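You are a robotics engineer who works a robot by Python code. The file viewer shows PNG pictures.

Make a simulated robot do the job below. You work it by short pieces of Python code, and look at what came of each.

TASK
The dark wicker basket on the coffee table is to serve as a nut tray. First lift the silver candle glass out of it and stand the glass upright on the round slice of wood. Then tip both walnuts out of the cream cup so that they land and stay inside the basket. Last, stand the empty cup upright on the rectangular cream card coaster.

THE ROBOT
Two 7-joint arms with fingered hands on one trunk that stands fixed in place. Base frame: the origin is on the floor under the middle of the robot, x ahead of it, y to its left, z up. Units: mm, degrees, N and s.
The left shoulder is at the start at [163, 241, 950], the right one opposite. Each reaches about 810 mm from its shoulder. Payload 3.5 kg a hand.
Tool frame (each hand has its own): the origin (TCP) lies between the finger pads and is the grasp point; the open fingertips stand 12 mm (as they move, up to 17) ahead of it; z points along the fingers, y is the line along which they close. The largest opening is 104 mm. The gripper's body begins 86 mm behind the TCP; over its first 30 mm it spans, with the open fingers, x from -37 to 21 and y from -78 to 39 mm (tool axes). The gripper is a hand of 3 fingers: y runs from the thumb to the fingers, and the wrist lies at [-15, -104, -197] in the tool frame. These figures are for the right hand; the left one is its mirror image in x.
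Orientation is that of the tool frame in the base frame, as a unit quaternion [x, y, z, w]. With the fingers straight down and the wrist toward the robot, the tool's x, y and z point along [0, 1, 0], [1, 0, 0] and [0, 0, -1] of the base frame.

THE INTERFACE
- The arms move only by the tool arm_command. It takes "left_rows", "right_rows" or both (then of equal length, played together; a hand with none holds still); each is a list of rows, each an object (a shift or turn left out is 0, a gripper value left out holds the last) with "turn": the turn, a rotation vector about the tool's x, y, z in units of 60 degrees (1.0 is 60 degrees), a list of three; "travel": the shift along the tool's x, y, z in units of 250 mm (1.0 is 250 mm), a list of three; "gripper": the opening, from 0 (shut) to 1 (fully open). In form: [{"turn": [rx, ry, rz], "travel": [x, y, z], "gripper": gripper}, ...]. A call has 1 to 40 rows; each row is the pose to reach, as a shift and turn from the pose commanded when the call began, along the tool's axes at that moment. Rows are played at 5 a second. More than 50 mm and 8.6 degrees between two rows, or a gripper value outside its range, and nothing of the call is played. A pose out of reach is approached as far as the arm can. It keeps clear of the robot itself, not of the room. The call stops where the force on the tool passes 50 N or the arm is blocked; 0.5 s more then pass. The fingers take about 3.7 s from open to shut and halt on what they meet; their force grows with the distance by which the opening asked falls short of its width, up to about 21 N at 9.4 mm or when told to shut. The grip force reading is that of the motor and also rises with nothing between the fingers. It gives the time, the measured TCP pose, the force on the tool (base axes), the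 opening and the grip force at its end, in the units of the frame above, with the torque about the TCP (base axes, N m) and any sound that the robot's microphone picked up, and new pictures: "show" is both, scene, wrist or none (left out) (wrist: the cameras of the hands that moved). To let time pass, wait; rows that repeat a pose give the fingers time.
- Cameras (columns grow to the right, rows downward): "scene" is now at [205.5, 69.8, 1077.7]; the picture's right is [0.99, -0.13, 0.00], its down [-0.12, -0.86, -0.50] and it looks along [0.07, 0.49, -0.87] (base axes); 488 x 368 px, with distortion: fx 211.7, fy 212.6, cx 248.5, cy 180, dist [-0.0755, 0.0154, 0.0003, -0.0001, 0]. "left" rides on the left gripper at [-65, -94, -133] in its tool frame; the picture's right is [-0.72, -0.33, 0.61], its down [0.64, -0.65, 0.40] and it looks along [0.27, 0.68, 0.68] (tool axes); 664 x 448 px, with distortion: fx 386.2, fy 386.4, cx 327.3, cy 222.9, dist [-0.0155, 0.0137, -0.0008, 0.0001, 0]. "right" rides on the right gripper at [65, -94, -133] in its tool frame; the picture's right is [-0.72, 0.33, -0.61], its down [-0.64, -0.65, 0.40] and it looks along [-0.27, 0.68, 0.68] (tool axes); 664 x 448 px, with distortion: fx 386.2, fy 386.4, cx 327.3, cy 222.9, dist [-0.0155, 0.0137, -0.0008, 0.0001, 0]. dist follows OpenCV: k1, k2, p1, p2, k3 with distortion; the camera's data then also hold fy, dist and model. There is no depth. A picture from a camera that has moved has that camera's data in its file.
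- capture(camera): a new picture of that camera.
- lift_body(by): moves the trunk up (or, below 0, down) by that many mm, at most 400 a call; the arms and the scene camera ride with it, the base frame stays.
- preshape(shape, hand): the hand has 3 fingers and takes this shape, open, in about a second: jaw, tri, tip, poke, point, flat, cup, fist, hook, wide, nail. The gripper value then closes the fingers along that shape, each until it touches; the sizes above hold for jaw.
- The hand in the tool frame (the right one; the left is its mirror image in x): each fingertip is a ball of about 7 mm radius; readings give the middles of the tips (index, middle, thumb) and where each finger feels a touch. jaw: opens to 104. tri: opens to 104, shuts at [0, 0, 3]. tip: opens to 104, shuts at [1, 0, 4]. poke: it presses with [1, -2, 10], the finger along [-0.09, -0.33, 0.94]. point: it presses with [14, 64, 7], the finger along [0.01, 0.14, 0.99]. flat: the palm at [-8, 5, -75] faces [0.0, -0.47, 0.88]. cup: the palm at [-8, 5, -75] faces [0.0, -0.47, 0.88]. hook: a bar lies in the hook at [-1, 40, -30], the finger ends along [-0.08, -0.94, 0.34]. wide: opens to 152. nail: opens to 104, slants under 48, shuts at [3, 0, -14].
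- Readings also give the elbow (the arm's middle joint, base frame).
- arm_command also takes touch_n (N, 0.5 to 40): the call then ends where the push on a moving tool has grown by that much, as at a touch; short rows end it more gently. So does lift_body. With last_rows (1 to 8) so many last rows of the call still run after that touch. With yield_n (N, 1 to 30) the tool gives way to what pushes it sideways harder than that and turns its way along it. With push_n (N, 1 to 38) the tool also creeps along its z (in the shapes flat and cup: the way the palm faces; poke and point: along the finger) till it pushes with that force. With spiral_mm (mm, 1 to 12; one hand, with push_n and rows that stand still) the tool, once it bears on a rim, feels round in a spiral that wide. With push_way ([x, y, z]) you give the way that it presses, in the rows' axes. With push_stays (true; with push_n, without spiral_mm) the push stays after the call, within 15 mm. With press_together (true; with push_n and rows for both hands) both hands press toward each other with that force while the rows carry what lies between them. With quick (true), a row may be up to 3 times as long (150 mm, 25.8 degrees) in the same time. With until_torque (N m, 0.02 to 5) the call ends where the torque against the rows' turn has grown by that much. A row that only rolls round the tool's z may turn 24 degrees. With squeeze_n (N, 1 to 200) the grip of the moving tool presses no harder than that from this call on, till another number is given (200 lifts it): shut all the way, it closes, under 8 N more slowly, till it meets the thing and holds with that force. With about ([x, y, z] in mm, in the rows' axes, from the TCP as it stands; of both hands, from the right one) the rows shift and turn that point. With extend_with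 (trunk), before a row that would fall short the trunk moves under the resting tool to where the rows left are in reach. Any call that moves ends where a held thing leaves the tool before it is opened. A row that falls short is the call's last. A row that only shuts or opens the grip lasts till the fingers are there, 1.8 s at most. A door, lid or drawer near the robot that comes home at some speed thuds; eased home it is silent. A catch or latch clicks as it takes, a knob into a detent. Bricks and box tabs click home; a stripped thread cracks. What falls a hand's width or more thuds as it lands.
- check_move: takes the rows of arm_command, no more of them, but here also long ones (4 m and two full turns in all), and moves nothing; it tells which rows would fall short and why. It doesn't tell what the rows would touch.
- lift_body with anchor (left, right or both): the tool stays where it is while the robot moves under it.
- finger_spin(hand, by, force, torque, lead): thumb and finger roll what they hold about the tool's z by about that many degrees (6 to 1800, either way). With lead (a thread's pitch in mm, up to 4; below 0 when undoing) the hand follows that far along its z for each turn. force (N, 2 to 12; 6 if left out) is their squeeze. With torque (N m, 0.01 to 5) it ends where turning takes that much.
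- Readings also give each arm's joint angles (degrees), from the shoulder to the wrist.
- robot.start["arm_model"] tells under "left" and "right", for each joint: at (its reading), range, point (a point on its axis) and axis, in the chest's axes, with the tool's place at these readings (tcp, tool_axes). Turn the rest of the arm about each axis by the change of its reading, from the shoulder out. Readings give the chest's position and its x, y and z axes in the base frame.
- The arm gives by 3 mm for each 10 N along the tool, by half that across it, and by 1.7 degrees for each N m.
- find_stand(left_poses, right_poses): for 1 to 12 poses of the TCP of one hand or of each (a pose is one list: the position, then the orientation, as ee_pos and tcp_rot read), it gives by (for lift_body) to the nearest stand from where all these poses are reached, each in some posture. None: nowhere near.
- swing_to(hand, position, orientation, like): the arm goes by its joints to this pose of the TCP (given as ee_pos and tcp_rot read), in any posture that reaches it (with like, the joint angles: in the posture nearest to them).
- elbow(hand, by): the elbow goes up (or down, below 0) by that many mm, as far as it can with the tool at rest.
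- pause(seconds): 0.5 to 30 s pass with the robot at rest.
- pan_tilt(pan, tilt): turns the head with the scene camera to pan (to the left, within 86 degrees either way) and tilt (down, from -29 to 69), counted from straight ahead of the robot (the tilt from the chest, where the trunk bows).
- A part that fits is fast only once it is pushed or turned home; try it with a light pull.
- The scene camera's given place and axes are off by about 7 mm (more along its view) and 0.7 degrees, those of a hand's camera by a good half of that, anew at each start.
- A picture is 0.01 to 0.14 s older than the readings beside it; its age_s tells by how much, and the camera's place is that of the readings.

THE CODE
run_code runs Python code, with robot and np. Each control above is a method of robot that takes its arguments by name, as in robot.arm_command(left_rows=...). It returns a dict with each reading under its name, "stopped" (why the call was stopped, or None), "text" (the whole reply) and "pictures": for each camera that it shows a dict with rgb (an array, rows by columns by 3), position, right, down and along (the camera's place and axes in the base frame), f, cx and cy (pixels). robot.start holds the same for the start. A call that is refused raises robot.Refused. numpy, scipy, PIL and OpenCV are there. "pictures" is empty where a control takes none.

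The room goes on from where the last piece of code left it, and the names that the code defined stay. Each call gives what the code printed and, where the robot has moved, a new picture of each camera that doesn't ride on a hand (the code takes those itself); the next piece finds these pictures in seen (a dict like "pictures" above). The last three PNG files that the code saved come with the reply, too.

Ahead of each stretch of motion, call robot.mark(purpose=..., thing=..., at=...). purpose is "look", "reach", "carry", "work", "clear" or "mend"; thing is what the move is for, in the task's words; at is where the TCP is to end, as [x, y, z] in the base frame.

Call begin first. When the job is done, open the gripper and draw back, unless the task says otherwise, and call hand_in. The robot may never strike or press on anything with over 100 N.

Request:
begin()

```text
The code runs in /workdir/runs/start0.
time: 0.0
left_ee_pos: [354.7, 443.4, 936.5]
left_tcp_rot: [0.707, 0.707, 0.001, -0.001]
left_contact_force: [-0.4, 0.0, 0.0]
left_ft_torque: [-0.01, 0.0, -0.04]
left_grip_width: 103.7
left_finger_force: 0.1
left_shape: jaw
left_fingertips: [[-6.2, 57.7, 3.1], [10.5, 59.1, 4.1], [0.7, -59.6, 1.9]]
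left_joint angles: [-37.6, 69.1, 117.2, 130.1, 105.0, -102.8, 21.6]
left_elbow: [85.8, 532.0, 925.3]
right_ee_pos: [504.1, 32.4, 883.8]
right_tcp_rot: [0.707, 0.707, 0.001, 0.0]
right_contact_force: [-0.8, -0.4, 1.1]
right_ft_torque: [0.0, -0.01, 0.0]
right_grip_width: 104.0
right_finger_force: 0.0
right_shape: jaw
right_fingertips: [[6.0, 57.9, 2.3], [-11.4, 59.0, 3.8], [0.4, -59.0, 2.1]]
right_joint angles: [133.5, 8.7, -81.7, 112.3, -103.9, 101.3, -79.1]
right_elbow: [445.0, -257.6, 1058.3]
trunk travel left (down, up): [-53.0, 701.0]
chest position: [144.4, -0.4, 958.6]
chest axes: [[0.9157, 0.0002, -0.402], [-0.0002, 1.0, 0.0], [0.402, 0.0001, 0.9157]]
head pan, tilt: [82.3, 60.3]
at 0 s; pictures: scene
```

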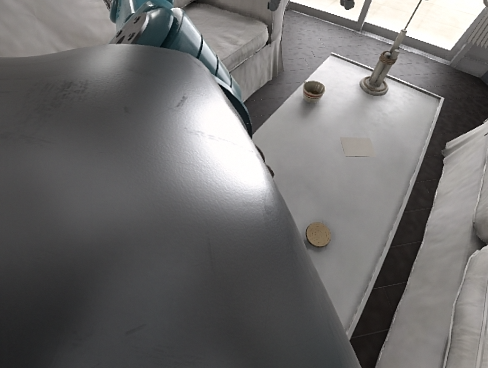

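```python
from PIL import Image
import json
print(robot.start.keys())
print(robot.start['text'])
print(json.dumps(robot.start['arm_model'],default=lambda o:np.asarray(o).tolist()))
def sv(p,name,s=2):
    im=Image.fromarray(np.asarray(p['rgb']).astype(np.uint8)); im=im.resize((im.width*s,im.height*s),Image.LANCZOS); im.save(name)
P={}
for c in ['scene','left','right']:
    r=robot.capture(camera=c)
    p=r['pictures'][c]; P[c]=p
    print(c,{k:v for k,v in p.items() if k!='rgb'})
    sv(p,c+'.png')
```

```text
dict_keys(['stopped', 'text', 'time', 'left_ee_pos', 'left_tcp_rot', 'left_contact_force', 'left_ft_torque', 'left_grip_width', 'left_finger_force', 'left_shape', 'left_fingertips', 'left_joint angles', 'left_elbow', 'right_ee_pos', 'right_tcp_rot', 'right_contact_force', 'right_ft_torque', 'right_grip_width', 'right_finger_force', 'right_shape', 'right_fingertips', 'right_joint angles', 'right_elbow', 'trunk travel left (down, up)', 'chest position', 'chest axes', 'head pan, tilt', 'pictures', 'arm_model'])
time: 0.0
left_ee_pos: [354.7, 443.4, 936.5]
left_tcp_rot: [0.707, 0.707, 0.001, -0.001]
left_contact_force: [-0.4, 0.0, 0.0]
left_ft_torque: [-0.01, 0.0, -0.04]
left_grip_width: 103.7
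left_finger_force: 0.1
left_shape: jaw
left_fingertips: [[-6.2, 57.7, 3.1], [10.5, 59.1, 4.1], [0.7, -59.6, 1.9]]
left_joint angles: [-37.6, 69.1, 117.2, 130.1, 105.0, -102.8, 21.6]
left_elbow: [85.8, 532.0, 925.3]
right_ee_pos: [504.1, 32.4, 883.8]
right_tcp_rot: [0.707, 0.707, 0.001, 0.0]
right_contact_force: [-0.8, -0.4, 1.1]
right_ft_torque: [0.0, -0.01, 0.0]
right_grip_width: 104.0
right_finger_force: 0.0
right_shape: jaw
right_fingertips: [[6.0, 57.9, 2.3], [-11.4, 59.0, 3.8], [0.4, -59.0, 2.1]]
right_joint angles: [133.5, 8.7, -81.7, 112.3, -103.9, 101.3, -79.1]
right_elbow: [445.0, -257.6, 1058.3]
trunk travel left (down, up): [-53.0, 701.0]
chest position: [144.4, -0.4, 958.6]
chest axes: [[0.9157, 0.0002, -0.402], [-0.0002, 1.0, 0.0], [0.402, 0.0001, 0.9157]]
head pan, tilt: [82.3, 60.3]
{"left": {"at": [-37.55, 69.1, 117.19, 130.12, 105.02, -102.83, 21.57], "range": [[-66.0, 170.0], [-23.0, 147.0], [-147.0, 147.0], [2.0, 144.0], [-164.0, 164.0], [-115.0, 115.0], [-172.0, 172.0]], "point": [[20.0, 173.5, 0.0], [20.0, 240.5, 0.0], [0.3, 325.0, -25.6], [-41.4, 531.4, -58.4], [-21.2, 525.8, 32.9], [26.2, 457.7, 203.1], [74.1, 457.8, 176.1]], "axis": [[0.0, -1.0, 0.0], [0.7928, 0.0, -0.6095], [0.2174, -0.9342, 0.2828], [0.9654, 0.163, -0.2037], [-0.2503, 0.3594, -0.899], [-0.1794, -0.9297, -0.3217], [-0.8721, -0.0011, 0.4894]], "slides": [false, false, false, false, false, false, false], "tcp": [201.1, 442.9, 64.4], "tool_axes": [[-0.0006, 1.0, 0.0011], [0.9157, 0.0001, 0.4019], [0.4019, 0.0013, -0.9157]]}, "right": {"at": [133.51, 8.73, -81.74, 112.27, -103.88, 101.34, -79.09], "range": [[-66.0, 170.0], [-23.0, 147.0], [-147.0, 147.0], [2.0, 144.0], [-164.0, 164.0], [-115.0, 115.0], [-172.0, 172.0]], "point": [[20.0, -173.5, 0.0], [20.0, -240.5, 0.0], [84.9, -254.3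, 61.6], [236.5, -258.2, 211.2], [232.3, -165.8, 225.7], [182.7, 16.4, 213.3], [230.6, 16.4, 186.3]], "axis": [[0.0, -1.0, 0.0], [0.6885, 0.0, -0.7253], [0.7169, -0.1518, 0.6805], [-0.6971, -0.1419, 0.7027], [-0.2623, 0.9628, -0.0657], [-0.4806, -0.1894, -0.8563], [0.872, 0.0, -0.4894]], "slides": [false, false, false, false, false, false, false], "tcp": [357.6, 31.5, 74.6], "tool_axes": [[0.0, 1.0, -0.0001], [0.9157, 0.0, 0.4019], [0.4019, -0.0001, -0.9157]]}}
scene {'position': array([ 205.5,   69.8, 1077.7]), 'right': array([ 0.9909, -0.1346,  0.    ]), 'down': array([-0.1169, -0.8605, -0.4958]), 'along': array([ 0.0668,  0.4913, -0.8684]), 'f': 211.7, 'cx': 248.5, 'cy': 180.0, 'fy': 212.6, 'dist': array([-0.0755,  0.0154,  0.0003, -0.0001,  0.    ]), 'model': 'radial', 'age_s': 0.033}
left {'position': array([ 260.7,  377.2, 1069.3]), 'right': array([-0.3256, -0.7191, -0.614 ]), 'down': array([-0.6538,  0.6403, -0.4031]), 'along': array([ 0.683 ,  0.2702, -0.6786]), 'f': 386.2, 'cx': 327.3, 'cy': 222.9, 'fy': 386.4, 'dist': array([-0.0155,  0.0137, -0.0008,  0.0001,  0.    ]), 'model': 'radial', 'age_s': 0.04}
right {'position': array([ 406.7,   94.8, 1015.2]), 'right': array([ 0.3243, -0.7199,  0.6137]), 'down': array([-0.6521, -0.64  , -0.4062]), 'along': array([ 0.6853, -0.2685, -0.677 ]), 'f': 386.2, 'cx': 327.3, 'cy': 222.9, 'fy': 386.4, 'dist': array([-0.0155,  0.0137, -0.0008,  0.0001,  0.    ]), 'model': 'radial', 'age_s': 0.053}
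at 0 s; pictures: scene.png, left.png, right.png
```

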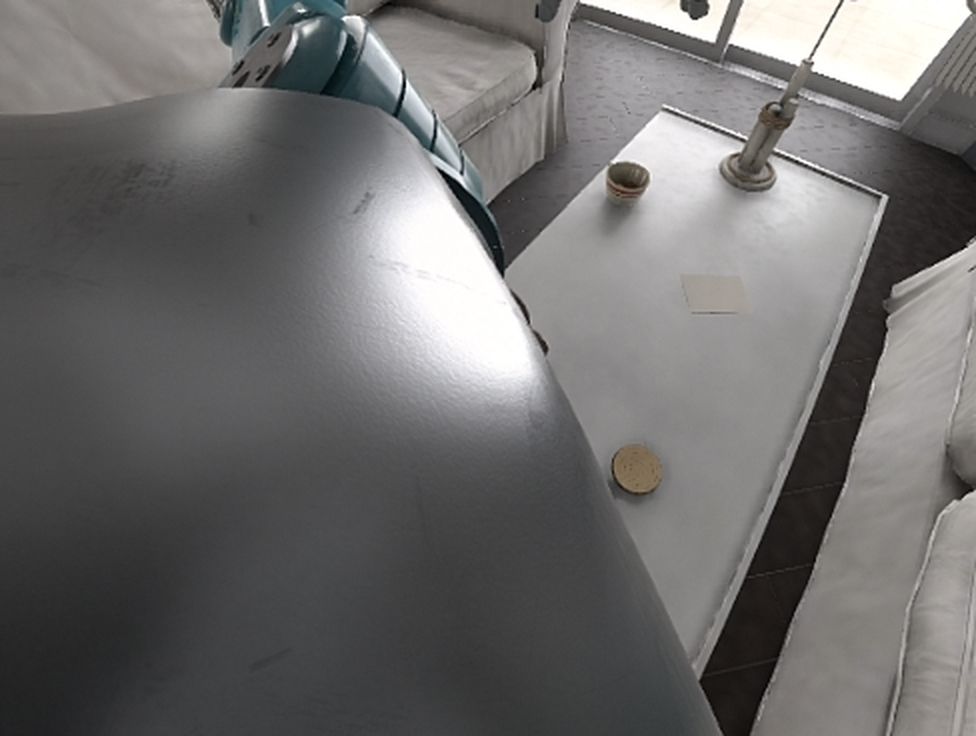

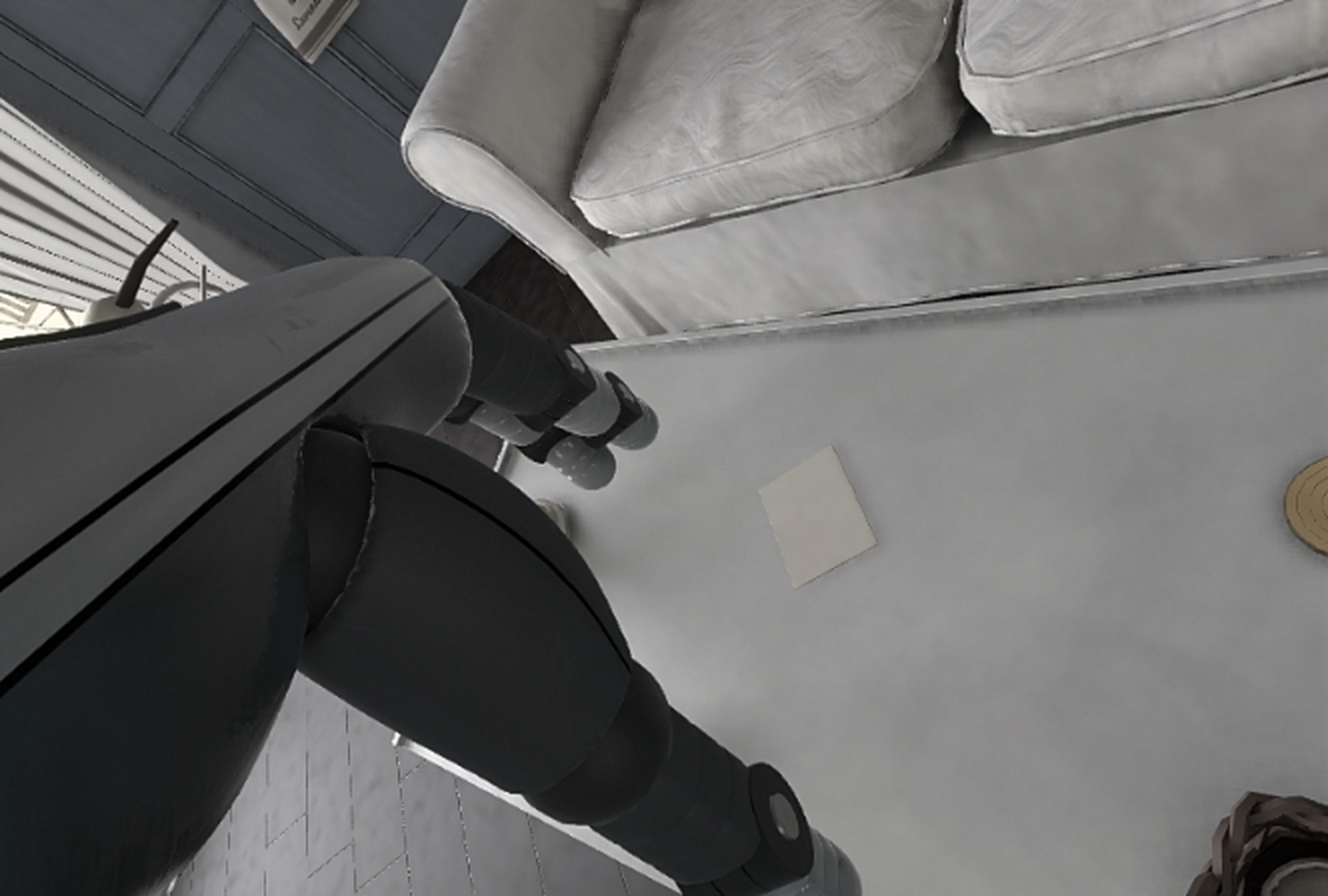

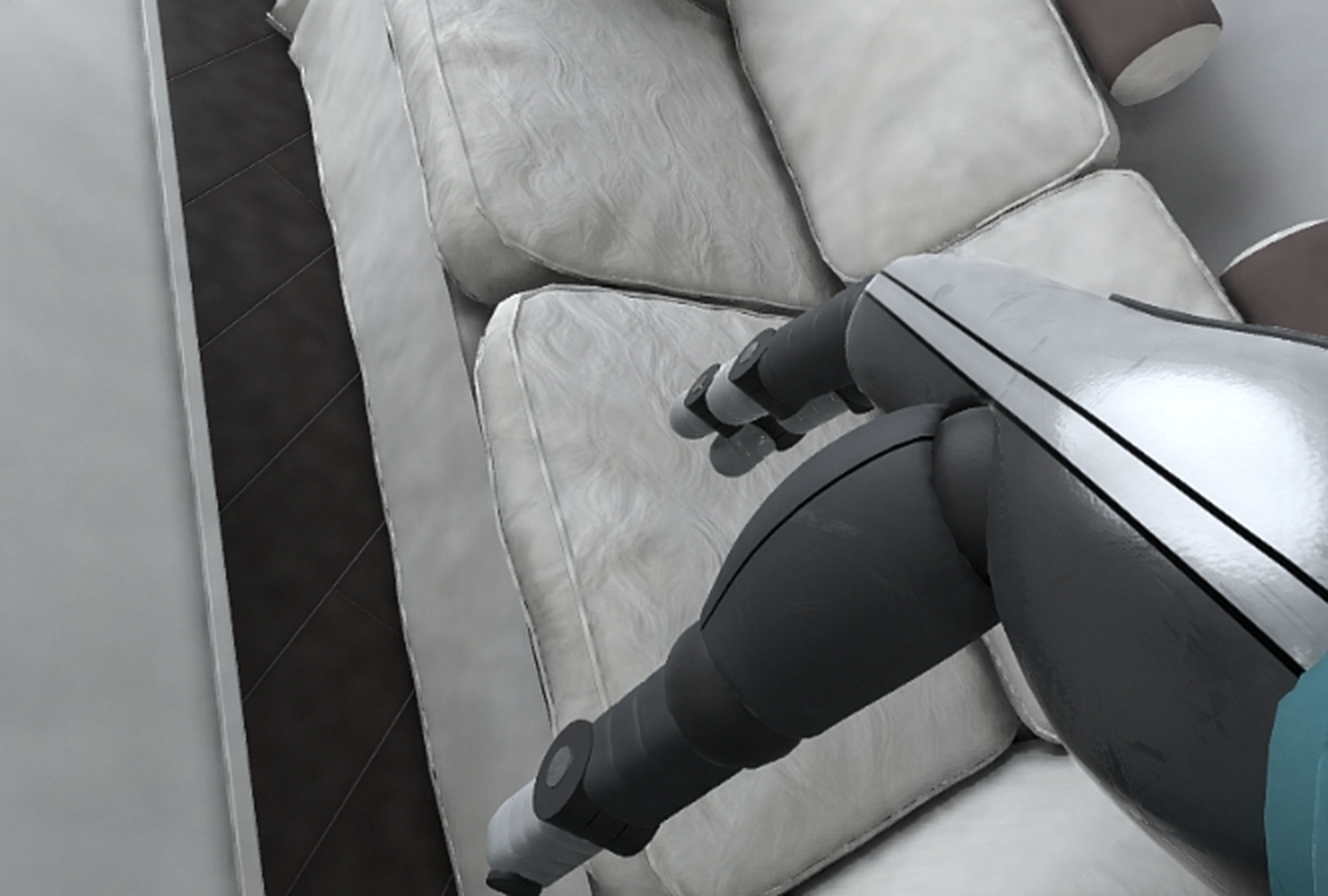

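```python
import cv2
from scipy.spatial.transform import Rotation as Rot
np.set_printoptions(precision=1,suppress=True)
def Kof(p): return np.array([[p['f'],0,p['cx']],[0,p.get('fy',p['f']),p['cy']],[0,0,1.]])
def ray(p,u,v):
    x,y=cv2.undistortPoints(np.array([[[u,v]]],float),Kof(p),np.array(p['dist'],float))[0,0]
    d=x*np.array(p['right'])+y*np.array(p['down'])+np.array(p['along'])
    return np.array(p['position'],float),d/np.linalg.norm(d)
def onz(p,u,v,z):
    o,d=ray(p,u,v); return o+d*(z-o[2])/d[2]
def proj(p,X):
    X=np.atleast_2d(np.array(X,float))-np.array(p['position'])
    C=np.stack([X@np.array(p[k]) for k in('right','down','along')],1)
    return cv2.projectPoints(C,np.zeros(3),np.zeros(3),Kof(p),np.array(p['dist'],float))[0][:,0]
def tri(*rs):
    A=np.zeros((3,3));b=np.zeros(3)
    for o,d in rs:
        M=np.eye(3)-np.outer(d,d);A+=M;b+=M@o
    X=np.linalg.solve(A,b)
    return X,[round(float(np.linalg.norm(np.cross(X-o,d))),1) for o,d in rs]
def h(u): return (u+0.5)/2-0.5
S,L=P['scene'],P['left']
for s,l in [((681,274),(758,491)),((739,276),(833,446)),((751,314),(877,542)),((689,313),(796,589))]:
    print(tri(ray(S,h(s[0]),h(s[1])),ray(L,h(l[0]),h(l[1]))))
for z in (400,450):
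    print(z,'wood',onz(S,h(637),h(468),z),'cup',onz(S,h(625),h(198),z),'basket',onz(L,h(1300),h(880),z),'candle',onz(S,h(748),h(172),z))
    print([onz(S,h(u),h(v),z) for u,v in[(665,106),(887,197),(700,677),(505,270)]])
```

```text
(array([605.9, 504.2, 560.4]), [36.3, 36.3])
(array([618.3, 436.6, 597.2]), [6.1, 6.1])
(array([634.8, 443.1, 500.7]), [55.1, 55.1])
(array([768.5, 632.1, 210.4]), [7.8, 7.8])
400 wood [455.8 223.7 400. ] cup [623.1 857.4 400. ] basket [280.6 391.  400. ] candle [980.7 923.8 400. ]
[array([ 867.5, 1245.4,  400. ]), array([1319.7,  798. ,  400. ]), array([461.8, -66.7, 400. ]), array([302.7, 667.7, 400. ])]
450 wood [437.3 212.4 450. ] cup [592.3 799.3 450. ] basket [279.1 389.9 450. ] candle [923.5 860.8 450. ]
[array([ 818.6, 1158.7,  450. ]), array([1237.5,  744.2,  450. ]), array([442.9, -56.7, 450. ]), array([295.6, 623.6, 450. ])]
at 0 s; pictures: none, as the robot has not moved
```

```python
ss=[(681,274),(739,276),(751,314),(689,313)]; ll=[(758,491),(833,446),(877,542),(796,589)]
for k in range(4):
    print(k,[tri(ray(S,h(ss[i][0]),h(ss[i][1])),ray(L,h(ll[(i+k)%4][0]),h(ll[(i+k)%4][1]))) for i in range(4)])
robot.mark(purpose="look",thing="dark wicker basket",at=[354.7,443.4,936.5])
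r=robot.pan_tilt(pan=45,tilt=55)
print(r['text']); S2=r['pictures']['scene']; sv(S2,'scene.png',3); print({k:v for k,v in S2.items() if k!='rgb'})
```

```text
0 [(array([605.9, 504.2, 560.4]), [36.3, 36.3]), (array([618.3, 436.6, 597.2]), [6.1, 6.1]), (array([634.8, 443.1, 500.7]), [55.1, 55.1]), (array([768.5, 632.1, 210.4]), [7.8, 7.8])]
1 [(array([535.8, 426.5, 649.7]), [29.0, 29.0]), (array([564.1, 433.9, 609.9]), [43.9, 43.9]), (array([733.4, 544. , 371. ]), [75.3, 75.3]), (array([706.4, 536.3, 407.6]), [50.6, 50.6])]
2 [(array([530.6, 451. , 598.1]), [4.8, 4.8]), (array([641.9, 520.5, 509.4]), [56.7, 56.7]), (array([933. , 609.3, 207.7]), [8.7, 8.7]), (array([603.4, 436.4, 543.4]), [38.3, 38.3])]
3 [(array([619.3, 556.3, 465.7]), [7.0, 7.0]), (array([736.8, 541.3, 460.5]), [7.0, 7.0]), (array([723.2, 454.3, 457.3]), [7.0, 7.0]), (array([611. , 473.6, 454.7]), [4.7, 4.7])]
time: 1.4
left_ee_pos: [354.8, 443.3, 936.5]
left_tcp_rot: [0.707, 0.707, 0.001, -0.001]
left_contact_force: [0.3, -0.2, 0.0]
left_ft_torque: [0.01, -0.01, -0.02]
left_grip_width: 103.7
left_finger_force: 0.2
left_shape: jaw
left_fingertips: [[-6.2, 57.7, 3.1], [10.5, 59.1, 4.1], [0.7, -59.6, 1.9]]
left_joint angles: [-37.6, 69.1, 117.2, 130.1, 105.0, -102.8, 21.6]
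left_elbow: [85.8, 532.0, 925.3]
right_ee_pos: [504.1, 32.3, 883.8]
right_tcp_rot: [0.707, 0.707, 0.001, 0.0]
right_contact_force: [0.0, -0.1, 0.0]
right_ft_torque: [0.0, 0.01, 0.0]
right_grip_width: 104.0
right_finger_force: 0.1
right_shape: jaw
right_fingertips: [[6.0, 57.9, 2.3], [-11.4, 59.0, 3.8], [0.4, -59.0, 2.1]]
right_joint angles: [133.5, 8.7, -81.7, 112.3, -103.9, 101.3, -79.1]
right_elbow: [445.0, -257.6, 1058.3]
trunk travel left (down, up): [-53.0, 701.0]
chest position: [144.4, -0.4, 958.6]
chest axes: [[0.9157, 0.0, -0.402], [0.0, 1.0, 0.0], [0.402, 0.0, 0.9157]]
head pan, tilt: [45.1, 55.0]
{'position': array([ 250.2,   54.4, 1084.4]), 'right': array([ 0.7, -0.7,  0. ]), 'down': array([-0.6, -0.6, -0.6]), 'along': array([ 0.4,  0.4, -0.8]), 'f': 211.7, 'cx': 248.5, 'cy': 180.0, 'fy': 212.6, 'dist': array([-0.1,  0. ,  0. , -0. ,  0. ]), 'model': 'radial', 'age_s': 0.035}
at 1 s; pictures: scene, scene.png
```

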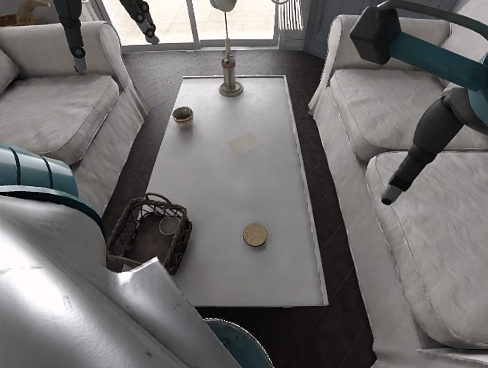

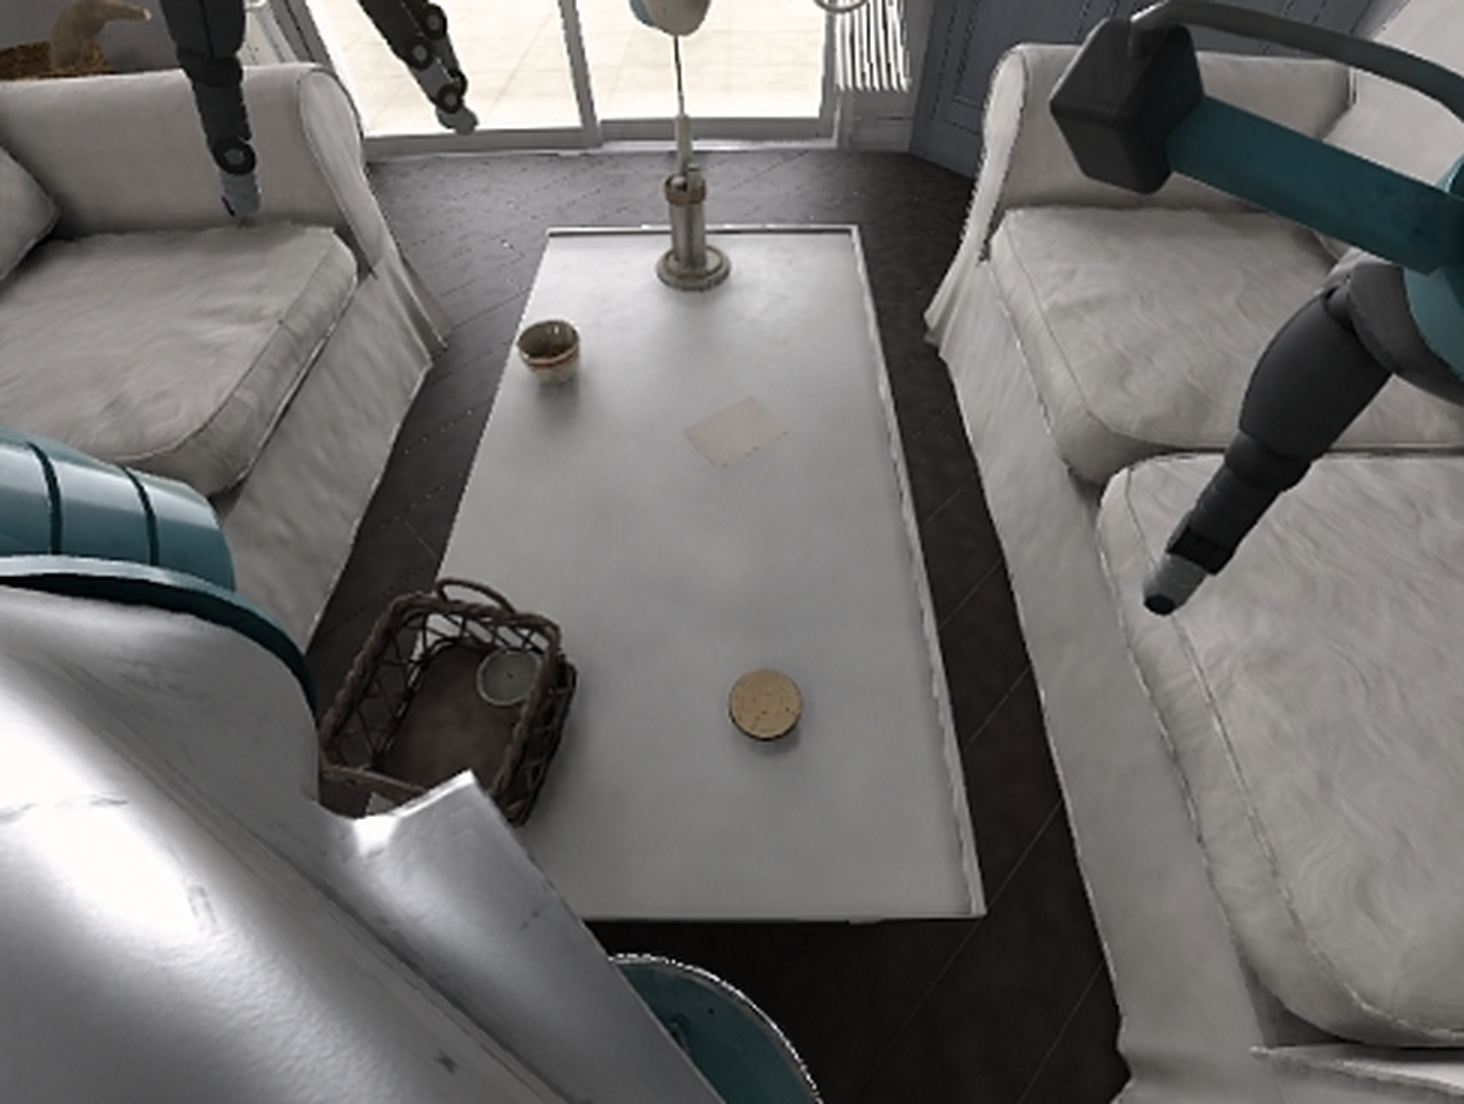

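```python
def cap(c,n=1):
    ps=[robot.capture(camera=c)['pictures'][c] for i in range(n)]
    p=dict(ps[-1]); p['rgb']=np.mean([np.asarray(q['rgb'],float) for q in ps],0); return p
from PIL import ImageDraw
def crop(p,box,name,s=8,gamma=1.0,pts=None,grid=10):
    a=(255*(np.asarray(p['rgb'],float)/255)**gamma).clip(0,255).astype(np.uint8)
    im=Image.fromarray(a).crop(box); im=im.resize((im.width*s,im.height*s),Image.BICUBIC)
    d=ImageDraw.Draw(im)
    for u in range(-(-box[0]//grid)*grid,box[2],grid):
        x=(u-box[0]+.5)*s; d.line([x,0,x,8],fill='yellow'); d.text((x+2,8),str(u),fill='yellow')
    for v in range(-(-box[1]//grid)*grid,box[3],grid):
        y=(v-box[1]+.5)*s; d.line([0,y,8,y],fill='yellow'); d.text((10,y-4),str(v),fill='yellow')
    if pts is not None:
        for u,v in proj(p,pts):
            x=(u-box[0]+.5)*s;y=(v-box[1]+.5)*s; d.ellipse([x-1.5,y-1.5,x+1.5,y+1.5],fill='red')
    im.save(name)
S2=cap('scene',8); L=cap('left',6)
crop(S2,(95,180,205,290),'a.png',10,0.6)
crop(S2,(160,90,210,140),'b.png',16,0.8)
crop(L,(564,368,664,448),'c.png',10,0.6)
```

```text
at 1 s; pictures: a.png, b.png, c.png
```

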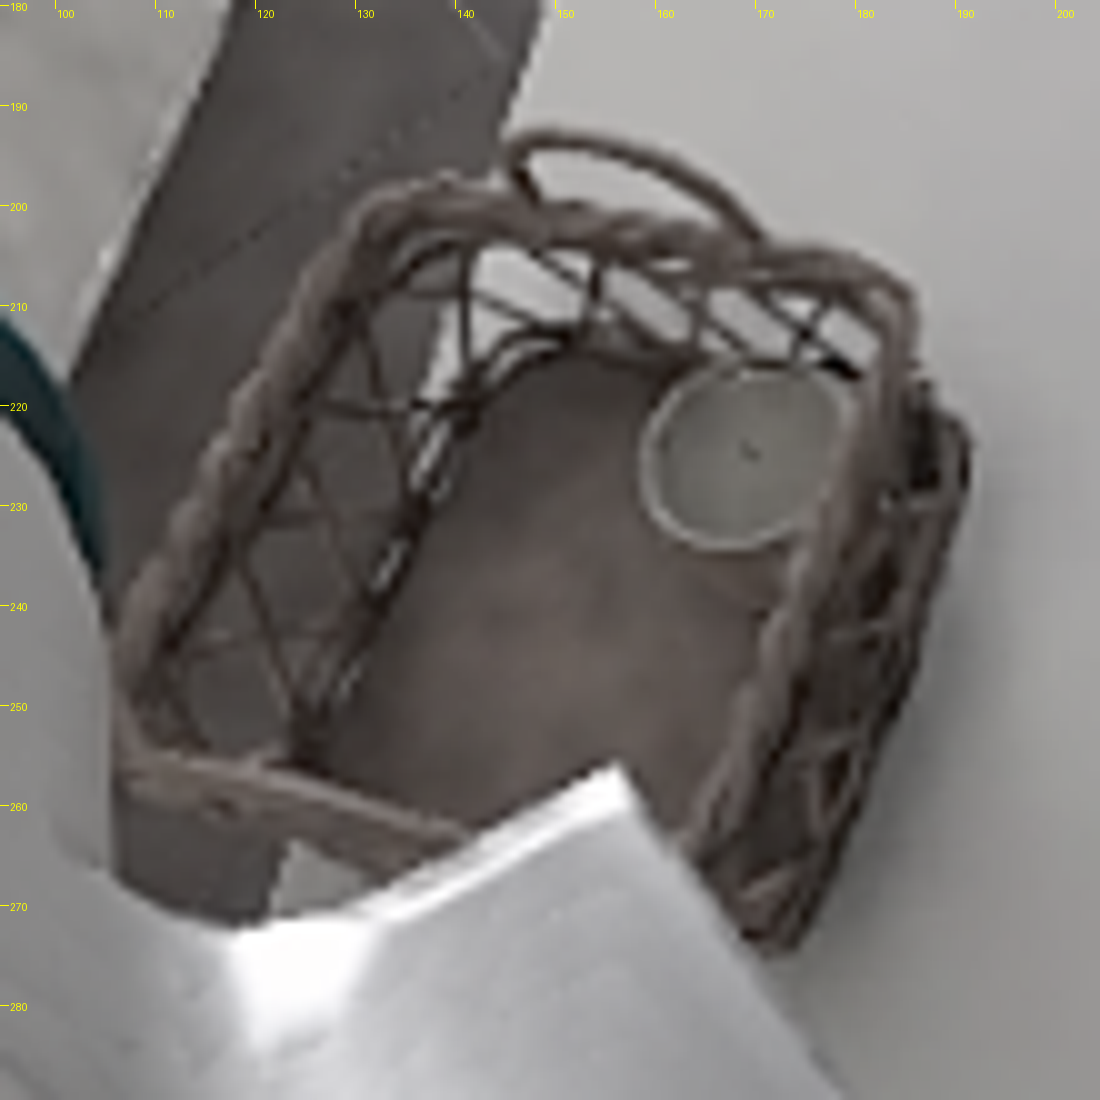

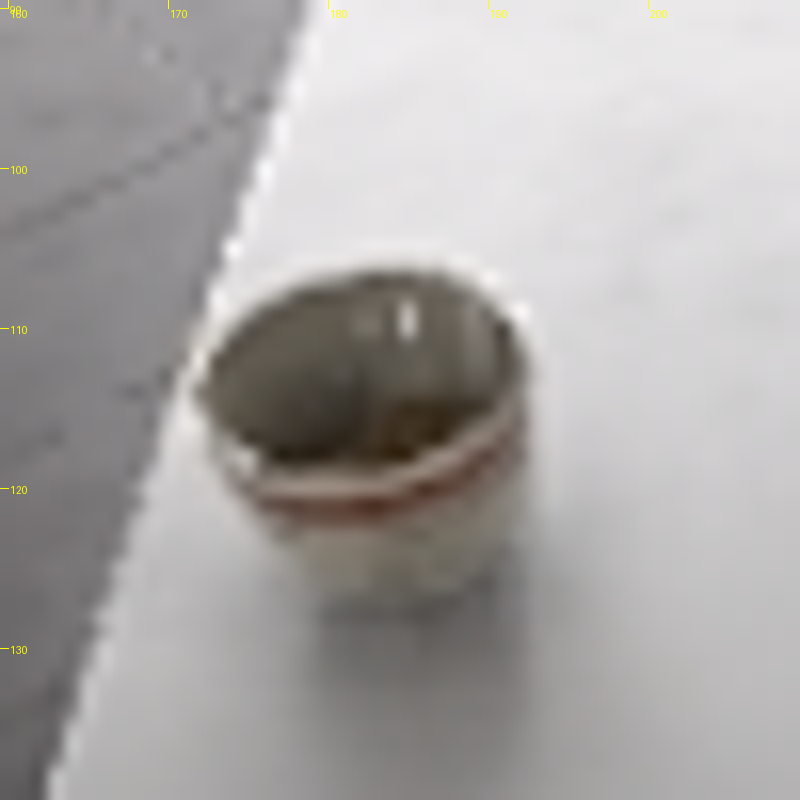

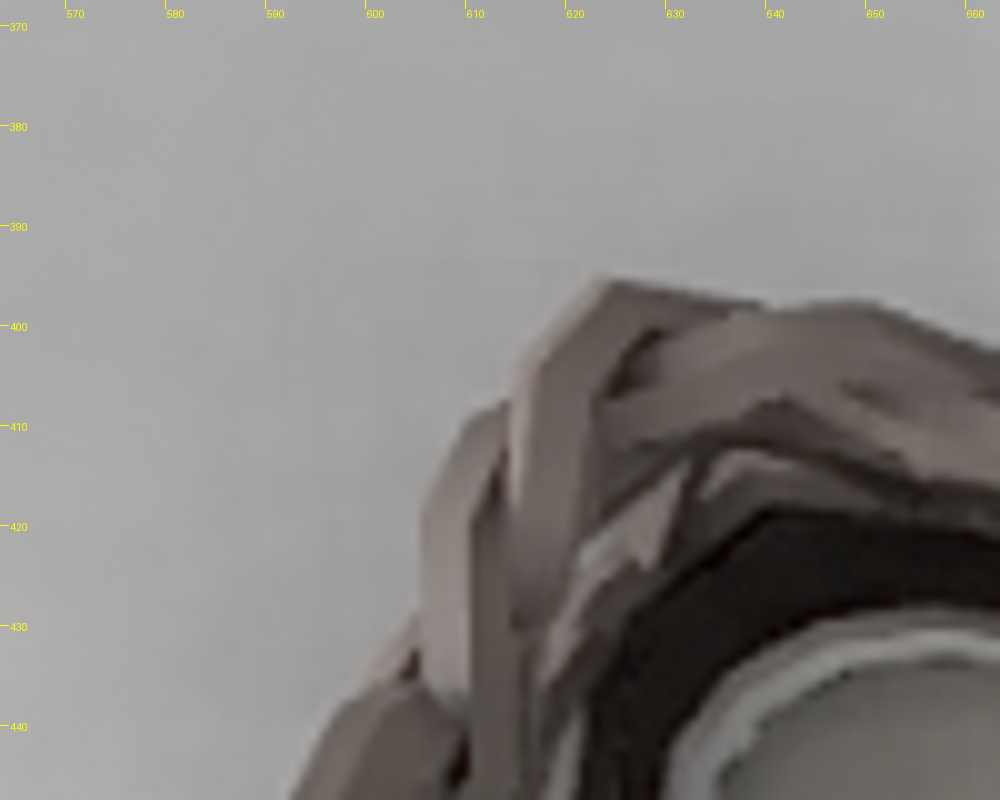

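```python
from scipy.optimize import least_squares
def fitcirc(obs,x0,fixz=None):
    def f(x):
        z=x[2] if fixz is None else fixz
        return [np.linalg.norm(onz(p,u,v,z)[:2]-x[:2])-x[3] for p,pts in obs for u,v in pts]
    s=least_squares(f,x0); return s.x,np.round(s.fun,1)
gS=[(159,226),(161,220),(166,216.7),(171,215.8),(177,218),(179.3,221),(167,234),(161.5,231.7),(172,233)]
gL=[(633.5,446),(638,439.5),(645,434.5),(652,432.3),(660,432)]
print(fitcirc([(S2,gS),(L,gL)],[260,360,520,33]))
for z in (480,500,520,540): print(z,fitcirc([(S2,gS)],[260,360,520,33],z)[0],fitcirc([(L,gL)],[260,360,520,33],z)[0])
print('corner',tri(ray(S2,183.5,208),ray(L,625,402)))
for z in (540,560,580):
    print(z,[onz(S2,u,v,z) for u,v in [(133,200),(183.5,208),(164,263),(107,255),(142,264),(153,194),(148,200),(170,204)]])
print('bottom',[onz(S2,u,v,460) for u,v in [(147,214),(191,222),(173,274),(124,254)]])
cS=[(172,114),(175,109.5),(180,107),(186,106.3),(190,108),(192,112),(190,115.5),(185,118.3),(179,119.2),(174.5,118)]
for z in (510,520,530,540): print('cup',z,fitcirc([(S2,cS)],[560,760,520,43],z)[0])
print('cup foot',onz(S2,184,127.5,457))
print('wood',onz(S2,254.7,234.3,470),onz(S2,242.5,234.3,470),onz(S2,266.7,234.3,470))
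print('card',[onz(S2,u/3-.33,v/3-.33,457) for u,v in[(683,431),(751,395),(789,432),(719,469)]])
print('table',[onz(S2,u/3-.33,v/3-.33,457) for u,v in[(548,231),(858,228),(985,914),(440,575),(590,918)]])
print('lamp',onz(S2,693/3,270/3,460))
crop(S2,(215,120,285,260),'a.png',8,1)
crop(L,(604,210,664,300),'b.png',10,1)
crop(S2,(190,0,270,110),'c.png',8,1)
```

```text
(array([256.1, 389.6, 512.8,  28.1]), array([-0.3,  1.5,  0.4,  0.3,  1.8,  3.8, -0.1, -1.3,  1. , -0.9, -1.5,
       -1.7, -1.5, -1.5]))
480 [257.9 408.4 541.3  30.7] [251.8 390.8 528.   32. ]
500 [257.7 396.7 520.   29.7] [252.1 390.3 531.3  30.9]
520 [257.4 385.  520.   28.6] [252.4 389.9 520.3  29.8]
540 [ 257.2  373.3 -174.7   27.6] [252.7 389.4 524.7  28.7]
corner (array([312.3, 381.8, 548.8]), [2.5, 2.5])
540 [array([221. , 517.5, 540. ]), array([315.9, 387.2, 540. ]), array([189.9, 294.5, 540. ]), array([ 90.7, 416. , 540. ]), array([147.6, 331.3, 540. ]), array([276.2, 492.7, 540. ]), array([254.3, 484.9, 540. ]), array([294.8, 426.2, 540. ])]
560 [array([222.1, 500.5, 560. ]), array([313.5, 375. , 560. ]), array([192.2, 285.7, 560. ]), array([ 96.5, 402.7, 560. ]), array([151.4, 321.1, 560. ]), array([275.2, 476.6, 560. ]), array([254.2, 469.1, 560. ]), array([293.2, 412.6, 560. ])]
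580 [array([223.2, 483.5, 580. ]), array([311.1, 362.7, 580. ]), array([194.4, 276.8, 580. ]), array([102.4, 389.4, 580. ]), array([155.1, 310.9, 580. ]), array([274.3, 460.5, 580. ]), array([254. , 453.3, 580. ]), array([291.6, 398.9, 580. ])]
bottom [array([225.5, 503.3, 460. ]), array([313.8, 377.9, 460. ]), array([183. , 286.4, 460. ]), array([107.1, 435.6, 460. ])]
cup 510 [580.1 794.2 520.   43.6]
cup 520 [ 574.3  781.3 1598.2   42.8]
cup 530 [568.6 768.4 520.   42.1]
cup 540 [ 562.8  755.5 -558.5   41.3]
cup foot [556.6 767.6 457. ]
wood [426.2 204.7 470. ] [400.1 230.6 470. ] [451.8 179.  470. ]
card [array([627.5, 557.3, 457. ]), array([744.8, 542.1, 457. ]), array([729.4, 453.1, 457. ]), array([615.1, 472. , 457. ])]
table [array([ 797.2, 1137.8,  457. ]), array([1217.9,  727.1,  457. ]), array([427.6, -63.9, 457. ]), array([268.6, 586.3, 457. ]), array([181.6, 178.7, 457. ])]
lamp [896.1 832.8 460. ]
at 1 s; pictures: a.png, b.png, c.png
```

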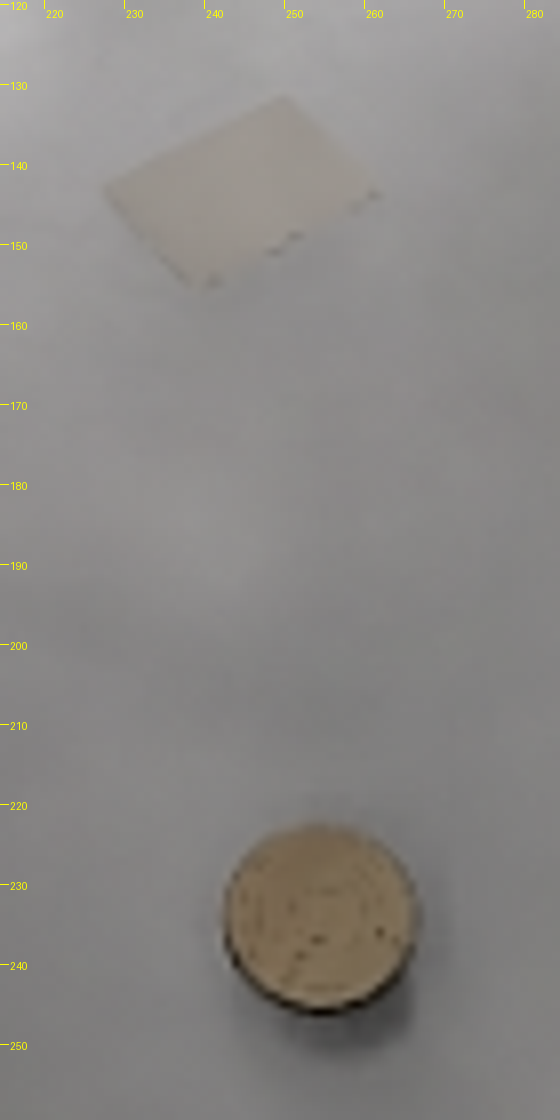

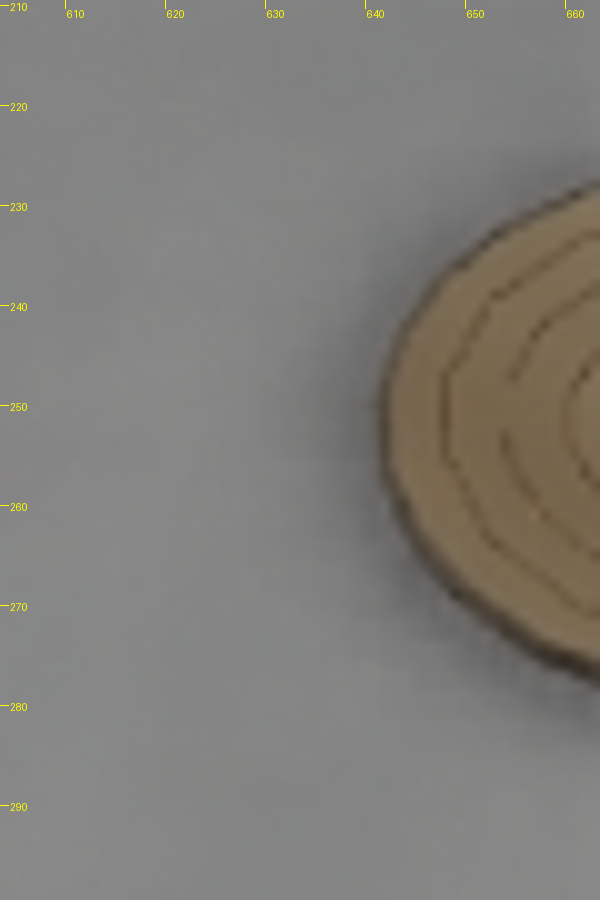

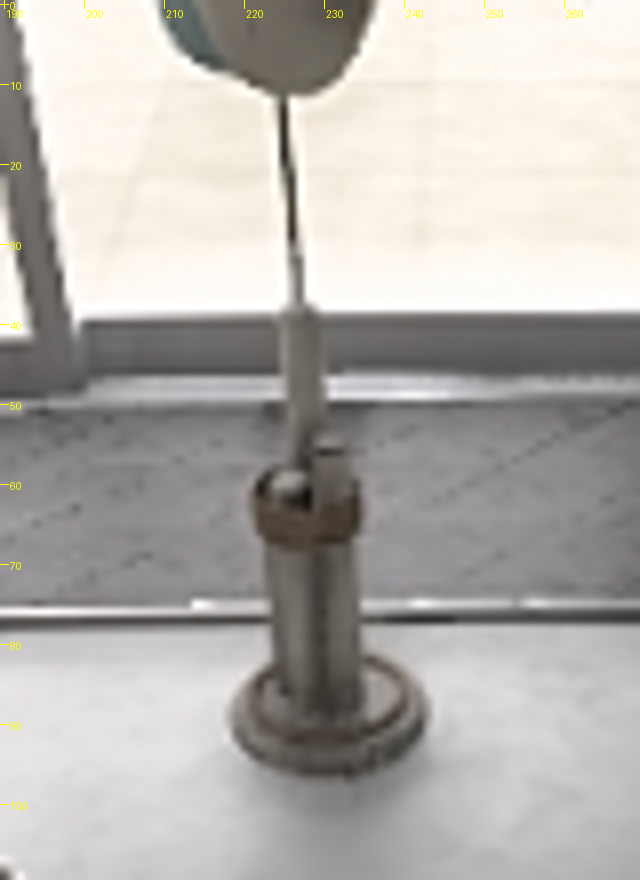

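```python
Rr=cap('right',4)
crop(S2,(40,0,180,85),'a.png',8,0.6)
crop(L,(130,110,450,448),'b.png',3,0.5,grid=20)
crop(Rr,(220,110,540,448),'c.png',3,0.7,grid=20)
```

```text
at 1 s; pictures: a.png, b.png, c.png
```

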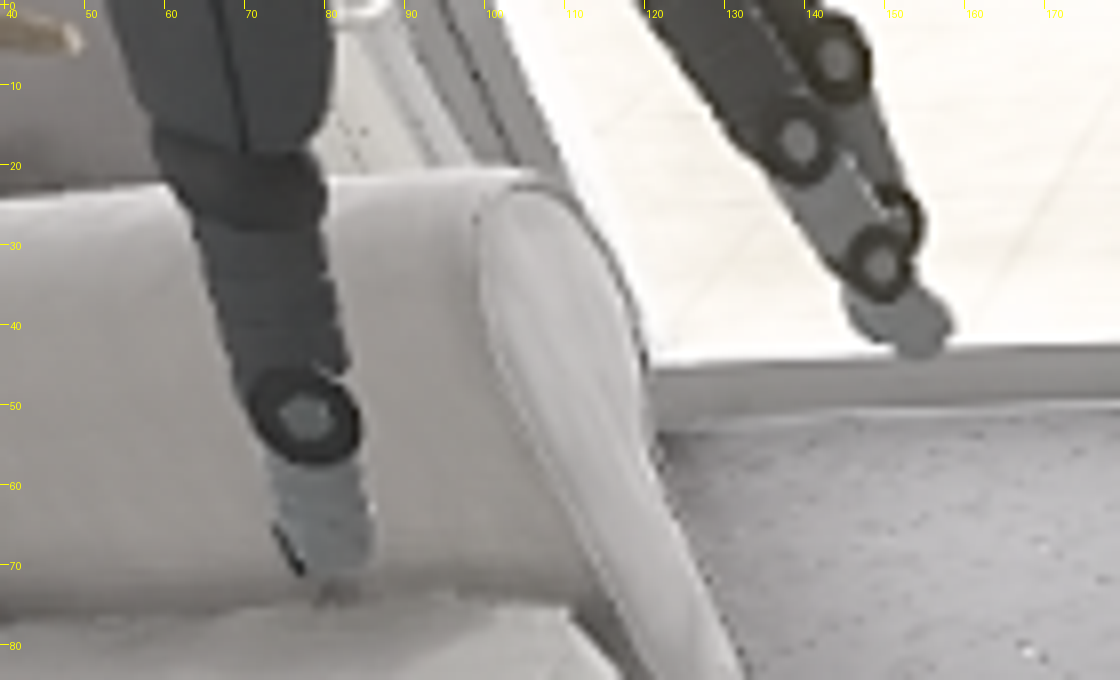

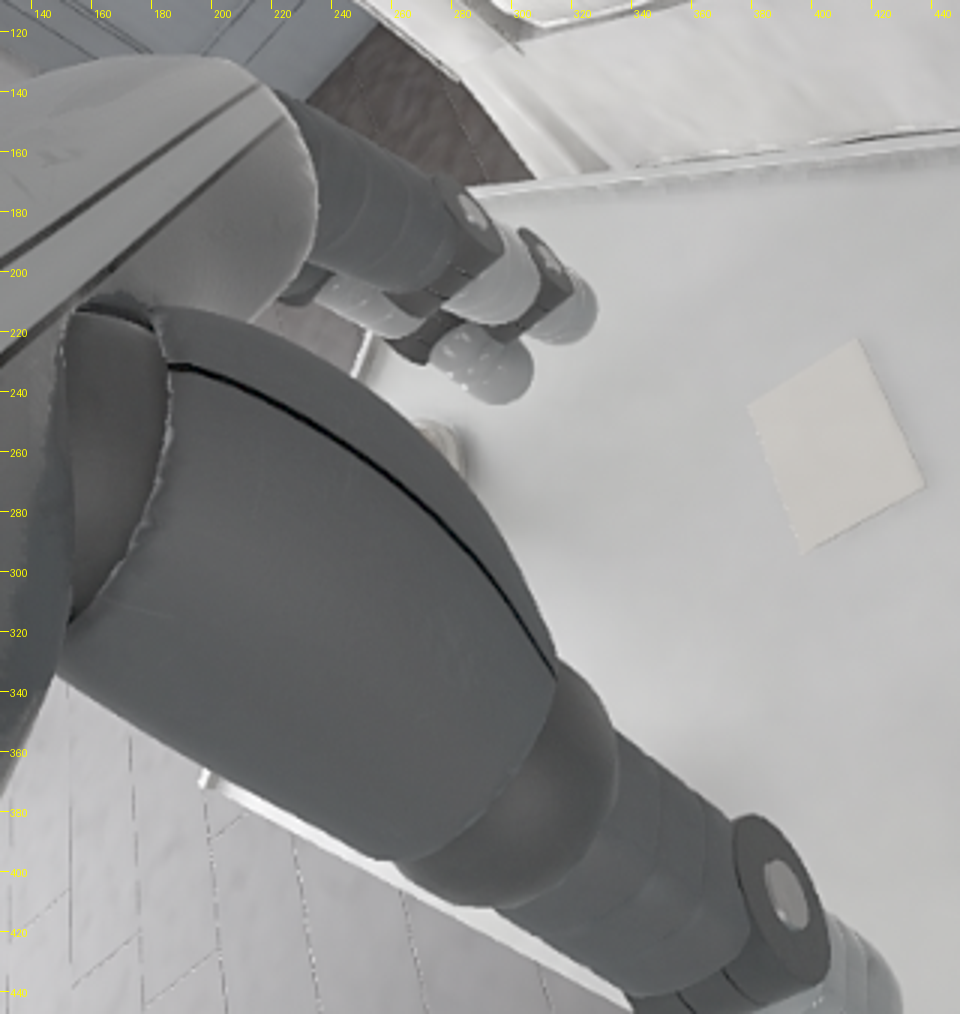

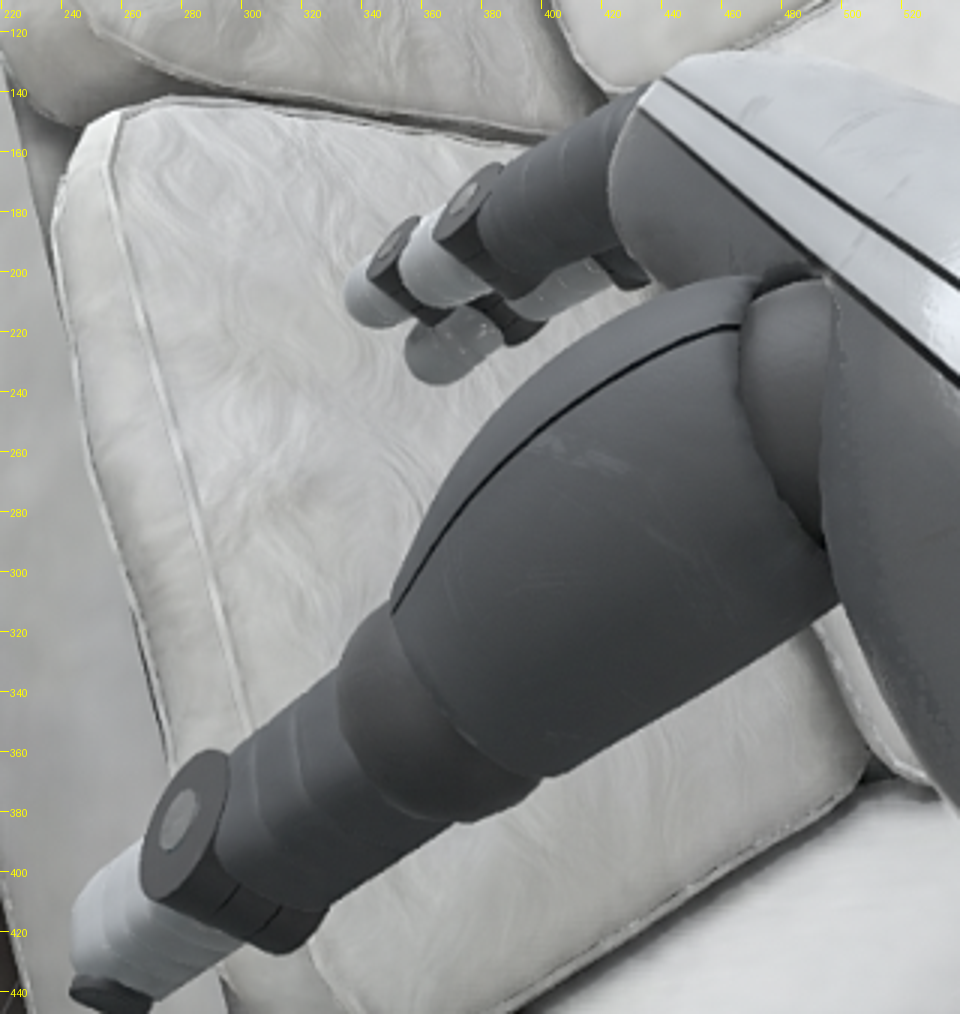

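```python
st=r
def pose(r,hd='left'): return np.array(r[hd+'_ee_pos'],float),Rot.from_quat(r[hd+'_tcp_rot']).as_matrix()
p0,R0=pose(st)
def totool(X): return R0.T@(X-p0)
for n,s,l in [('thumbIP',(77.5,51.5),(391.5,407.5)),('PIP',(139.3,17),(287,179)),('DIP',(149.5,32.3),(312.3,196))]:
    X,e=tri(ray(S2,*s),ray(L,*l)); print(n,totool(X),e)
tips=np.array(st['left_fingertips'])@R0.T+p0
print(proj(L,tips),proj(S2,tips))
def onx(p,u,v,x):
    o,d=ray(p,u,v);o=totool(o);d=R0.T@d;return o+d*(x-o[0])/d[0]
print('IP',onx(L,391.5,407.5,-9),'PIP',onx(L,287,179,-15),'DIP',onx(L,312.3,196,-14),'tMCP',onx(L,293,368,0),onx(S2,69,22,0),'tCMC',onx(L,140,265,0))
AM=robot.start['arm_model']['left']
q0=np.array(AM['at']);PT=np.array(AM['point']);AX=np.array(AM['axis']);AX=AX/np.linalg.norm(AX,axis=1)[:,None];RG=np.array(AM['range'])
def rv(a,t):
    K=np.array([[0,-a[2],a[1]],[a[2],0,-a[0]],[-a[1],a[0],0]]);t=np.radians(t);return np.eye(3)+np.sin(t)*K+(1-np.cos(t))*K@K
def chest(r): return np.array(r['chest position'],float),np.array(r['chest axes'],float).T
def fk(q,ch):
    R=np.eye(3);t=np.zeros(3);js=[]
    for i in range(7):
        js.append(R@PT[i]+t)
        Ri=rv(AX[i],q[i]-q0[i]); t=t+R@(PT[i]-Ri@PT[i]); R=R@Ri
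    c,C=ch
    return C@(R@np.array(AM['tcp'])+t)+c, C@R@np.array(AM['tool_axes']).T, np.array(js)@C.T+c
CH=chest(st)
print(fk(q0,CH))
def ik(p,R,qs,ch,w=0.02,m=3):
    def f(q):
        pp,RR,_=fk(q,ch)
        return np.r_[pp-p,200*Rot.from_matrix(RR@R.T).as_rotvec(),w*(q-qs)]
    s=least_squares(f,np.clip(qs,RG[:,0]+m+.1,RG[:,1]-m-.1),bounds=(RG[:,0]+m,RG[:,1]-m),max_nfev=60)
    return s.x,np.linalg.norm(s.fun[:6])
def ori(yawy,tilt=0,lean=0):
    # tool y heads to yawy; tilt about tool y; lean about tool x
    y=np.array([np.cos(np.radians(yawy)),np.sin(np.radians(yawy)),0]);z=np.array([0,0,-1.]);R=np.stack([np.cross(y,z),y,z],1)
    return R@rv([0,1,0],tilt)@rv([1,0,0],lean)
for a,t in [(82,0),(82,-20),(-98,0),(-98,20),(-8,0),(172,0)]:
    R=ori(a,t);q,e=ik(np.array([254,390,497.]),R,q0,CH);print(a,t,R[:,2],q,round(e,1),fk(q,CH)[2][[3,5]])
```

```text
thumbIP [-17.1 -60.4 -28.5] [0.1, 0.1]
PIP [-22.2  34.8 -43.7] [2.8, 2.8]
DIP [-19.7  43.5 -20.3] [2.8, 2.8]
[[310.9 211.9]
 [290.3 230.2]
 [395.2 438.5]] [[157.4  44.5]
 [153.5  42.2]
 [ 86.7  68.8]]
IP [ -9.  -54.7 -11.2] PIP [-15.   54.2 -26.3] DIP [-14.   58.3  -4. ] tMCP [  0.  -40.6 -43.8] [  0.  -48.8 -56.9] tCMC [  0.  -20.5 -92.3]
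(array([354.4, 442.5, 936.7]), array([[-0.,  1., -0.],
       [ 1.,  0.,  0.],
       [ 0., -0., -1.]]), array([[ 162.7,  173.1,  950.6],
       [ 162.7,  240.1,  950.6],
       [ 134.4,  324.6,  935. ],
       [  83. ,  531. ,  921.8],
       [ 138.2,  525.4,  997.2],
       [ 250. ,  457.3, 1134. ],
       [ 283. ,  457.4, 1090.1]]))
82 0 [ 0.  0. -1.] [-24.4  -6.6  15.1 136.8 -28.  -75.2  71.9] 0.1 [[-42.6 212.8 729.4]
 [224.6 288.7 694.3]]
82 -20 [ 0.3 -0.  -0.9] [-32.  -20.   25.9 134.2 -13.6 -41.1  69.1] 0.1 [[-60.4 148.6 767.1]
 [158.7 298.  677.3]]
-98 0 [ 0.  0. -1.] [ -24.1   42.9   25.3  110.4   85.7  -84.  -108.5] 0.0 [[ 22.6 454.3 788.4]
 [283.6 491.4 694.2]]
-98 20 [ 0.3 -0.  -0.9] [ -28.3   27.2   36.4  111.6   87.4  -81.9 -132.4] 0.0 [[-28.3 393.1 771.9]
 [215.9 500.9 687.5]]
-8 0 [ 0.  0. -1.] [-37.    8.4  35.9 126.5  61.5 -45.9 -44.1] 0.0 [[-83.9 300.6 785.2]
 [152.7 419.6 694.3]]
172 0 [ 0.  0. -1.] [  20.1  -20.    45.8  116.4  -46.1 -112.   110.3] 31.8 [[164.6 156.2 659.4]
 [348.8 366.4 675.9]]
at 1 s; pictures: none, as the robot has not moved
```

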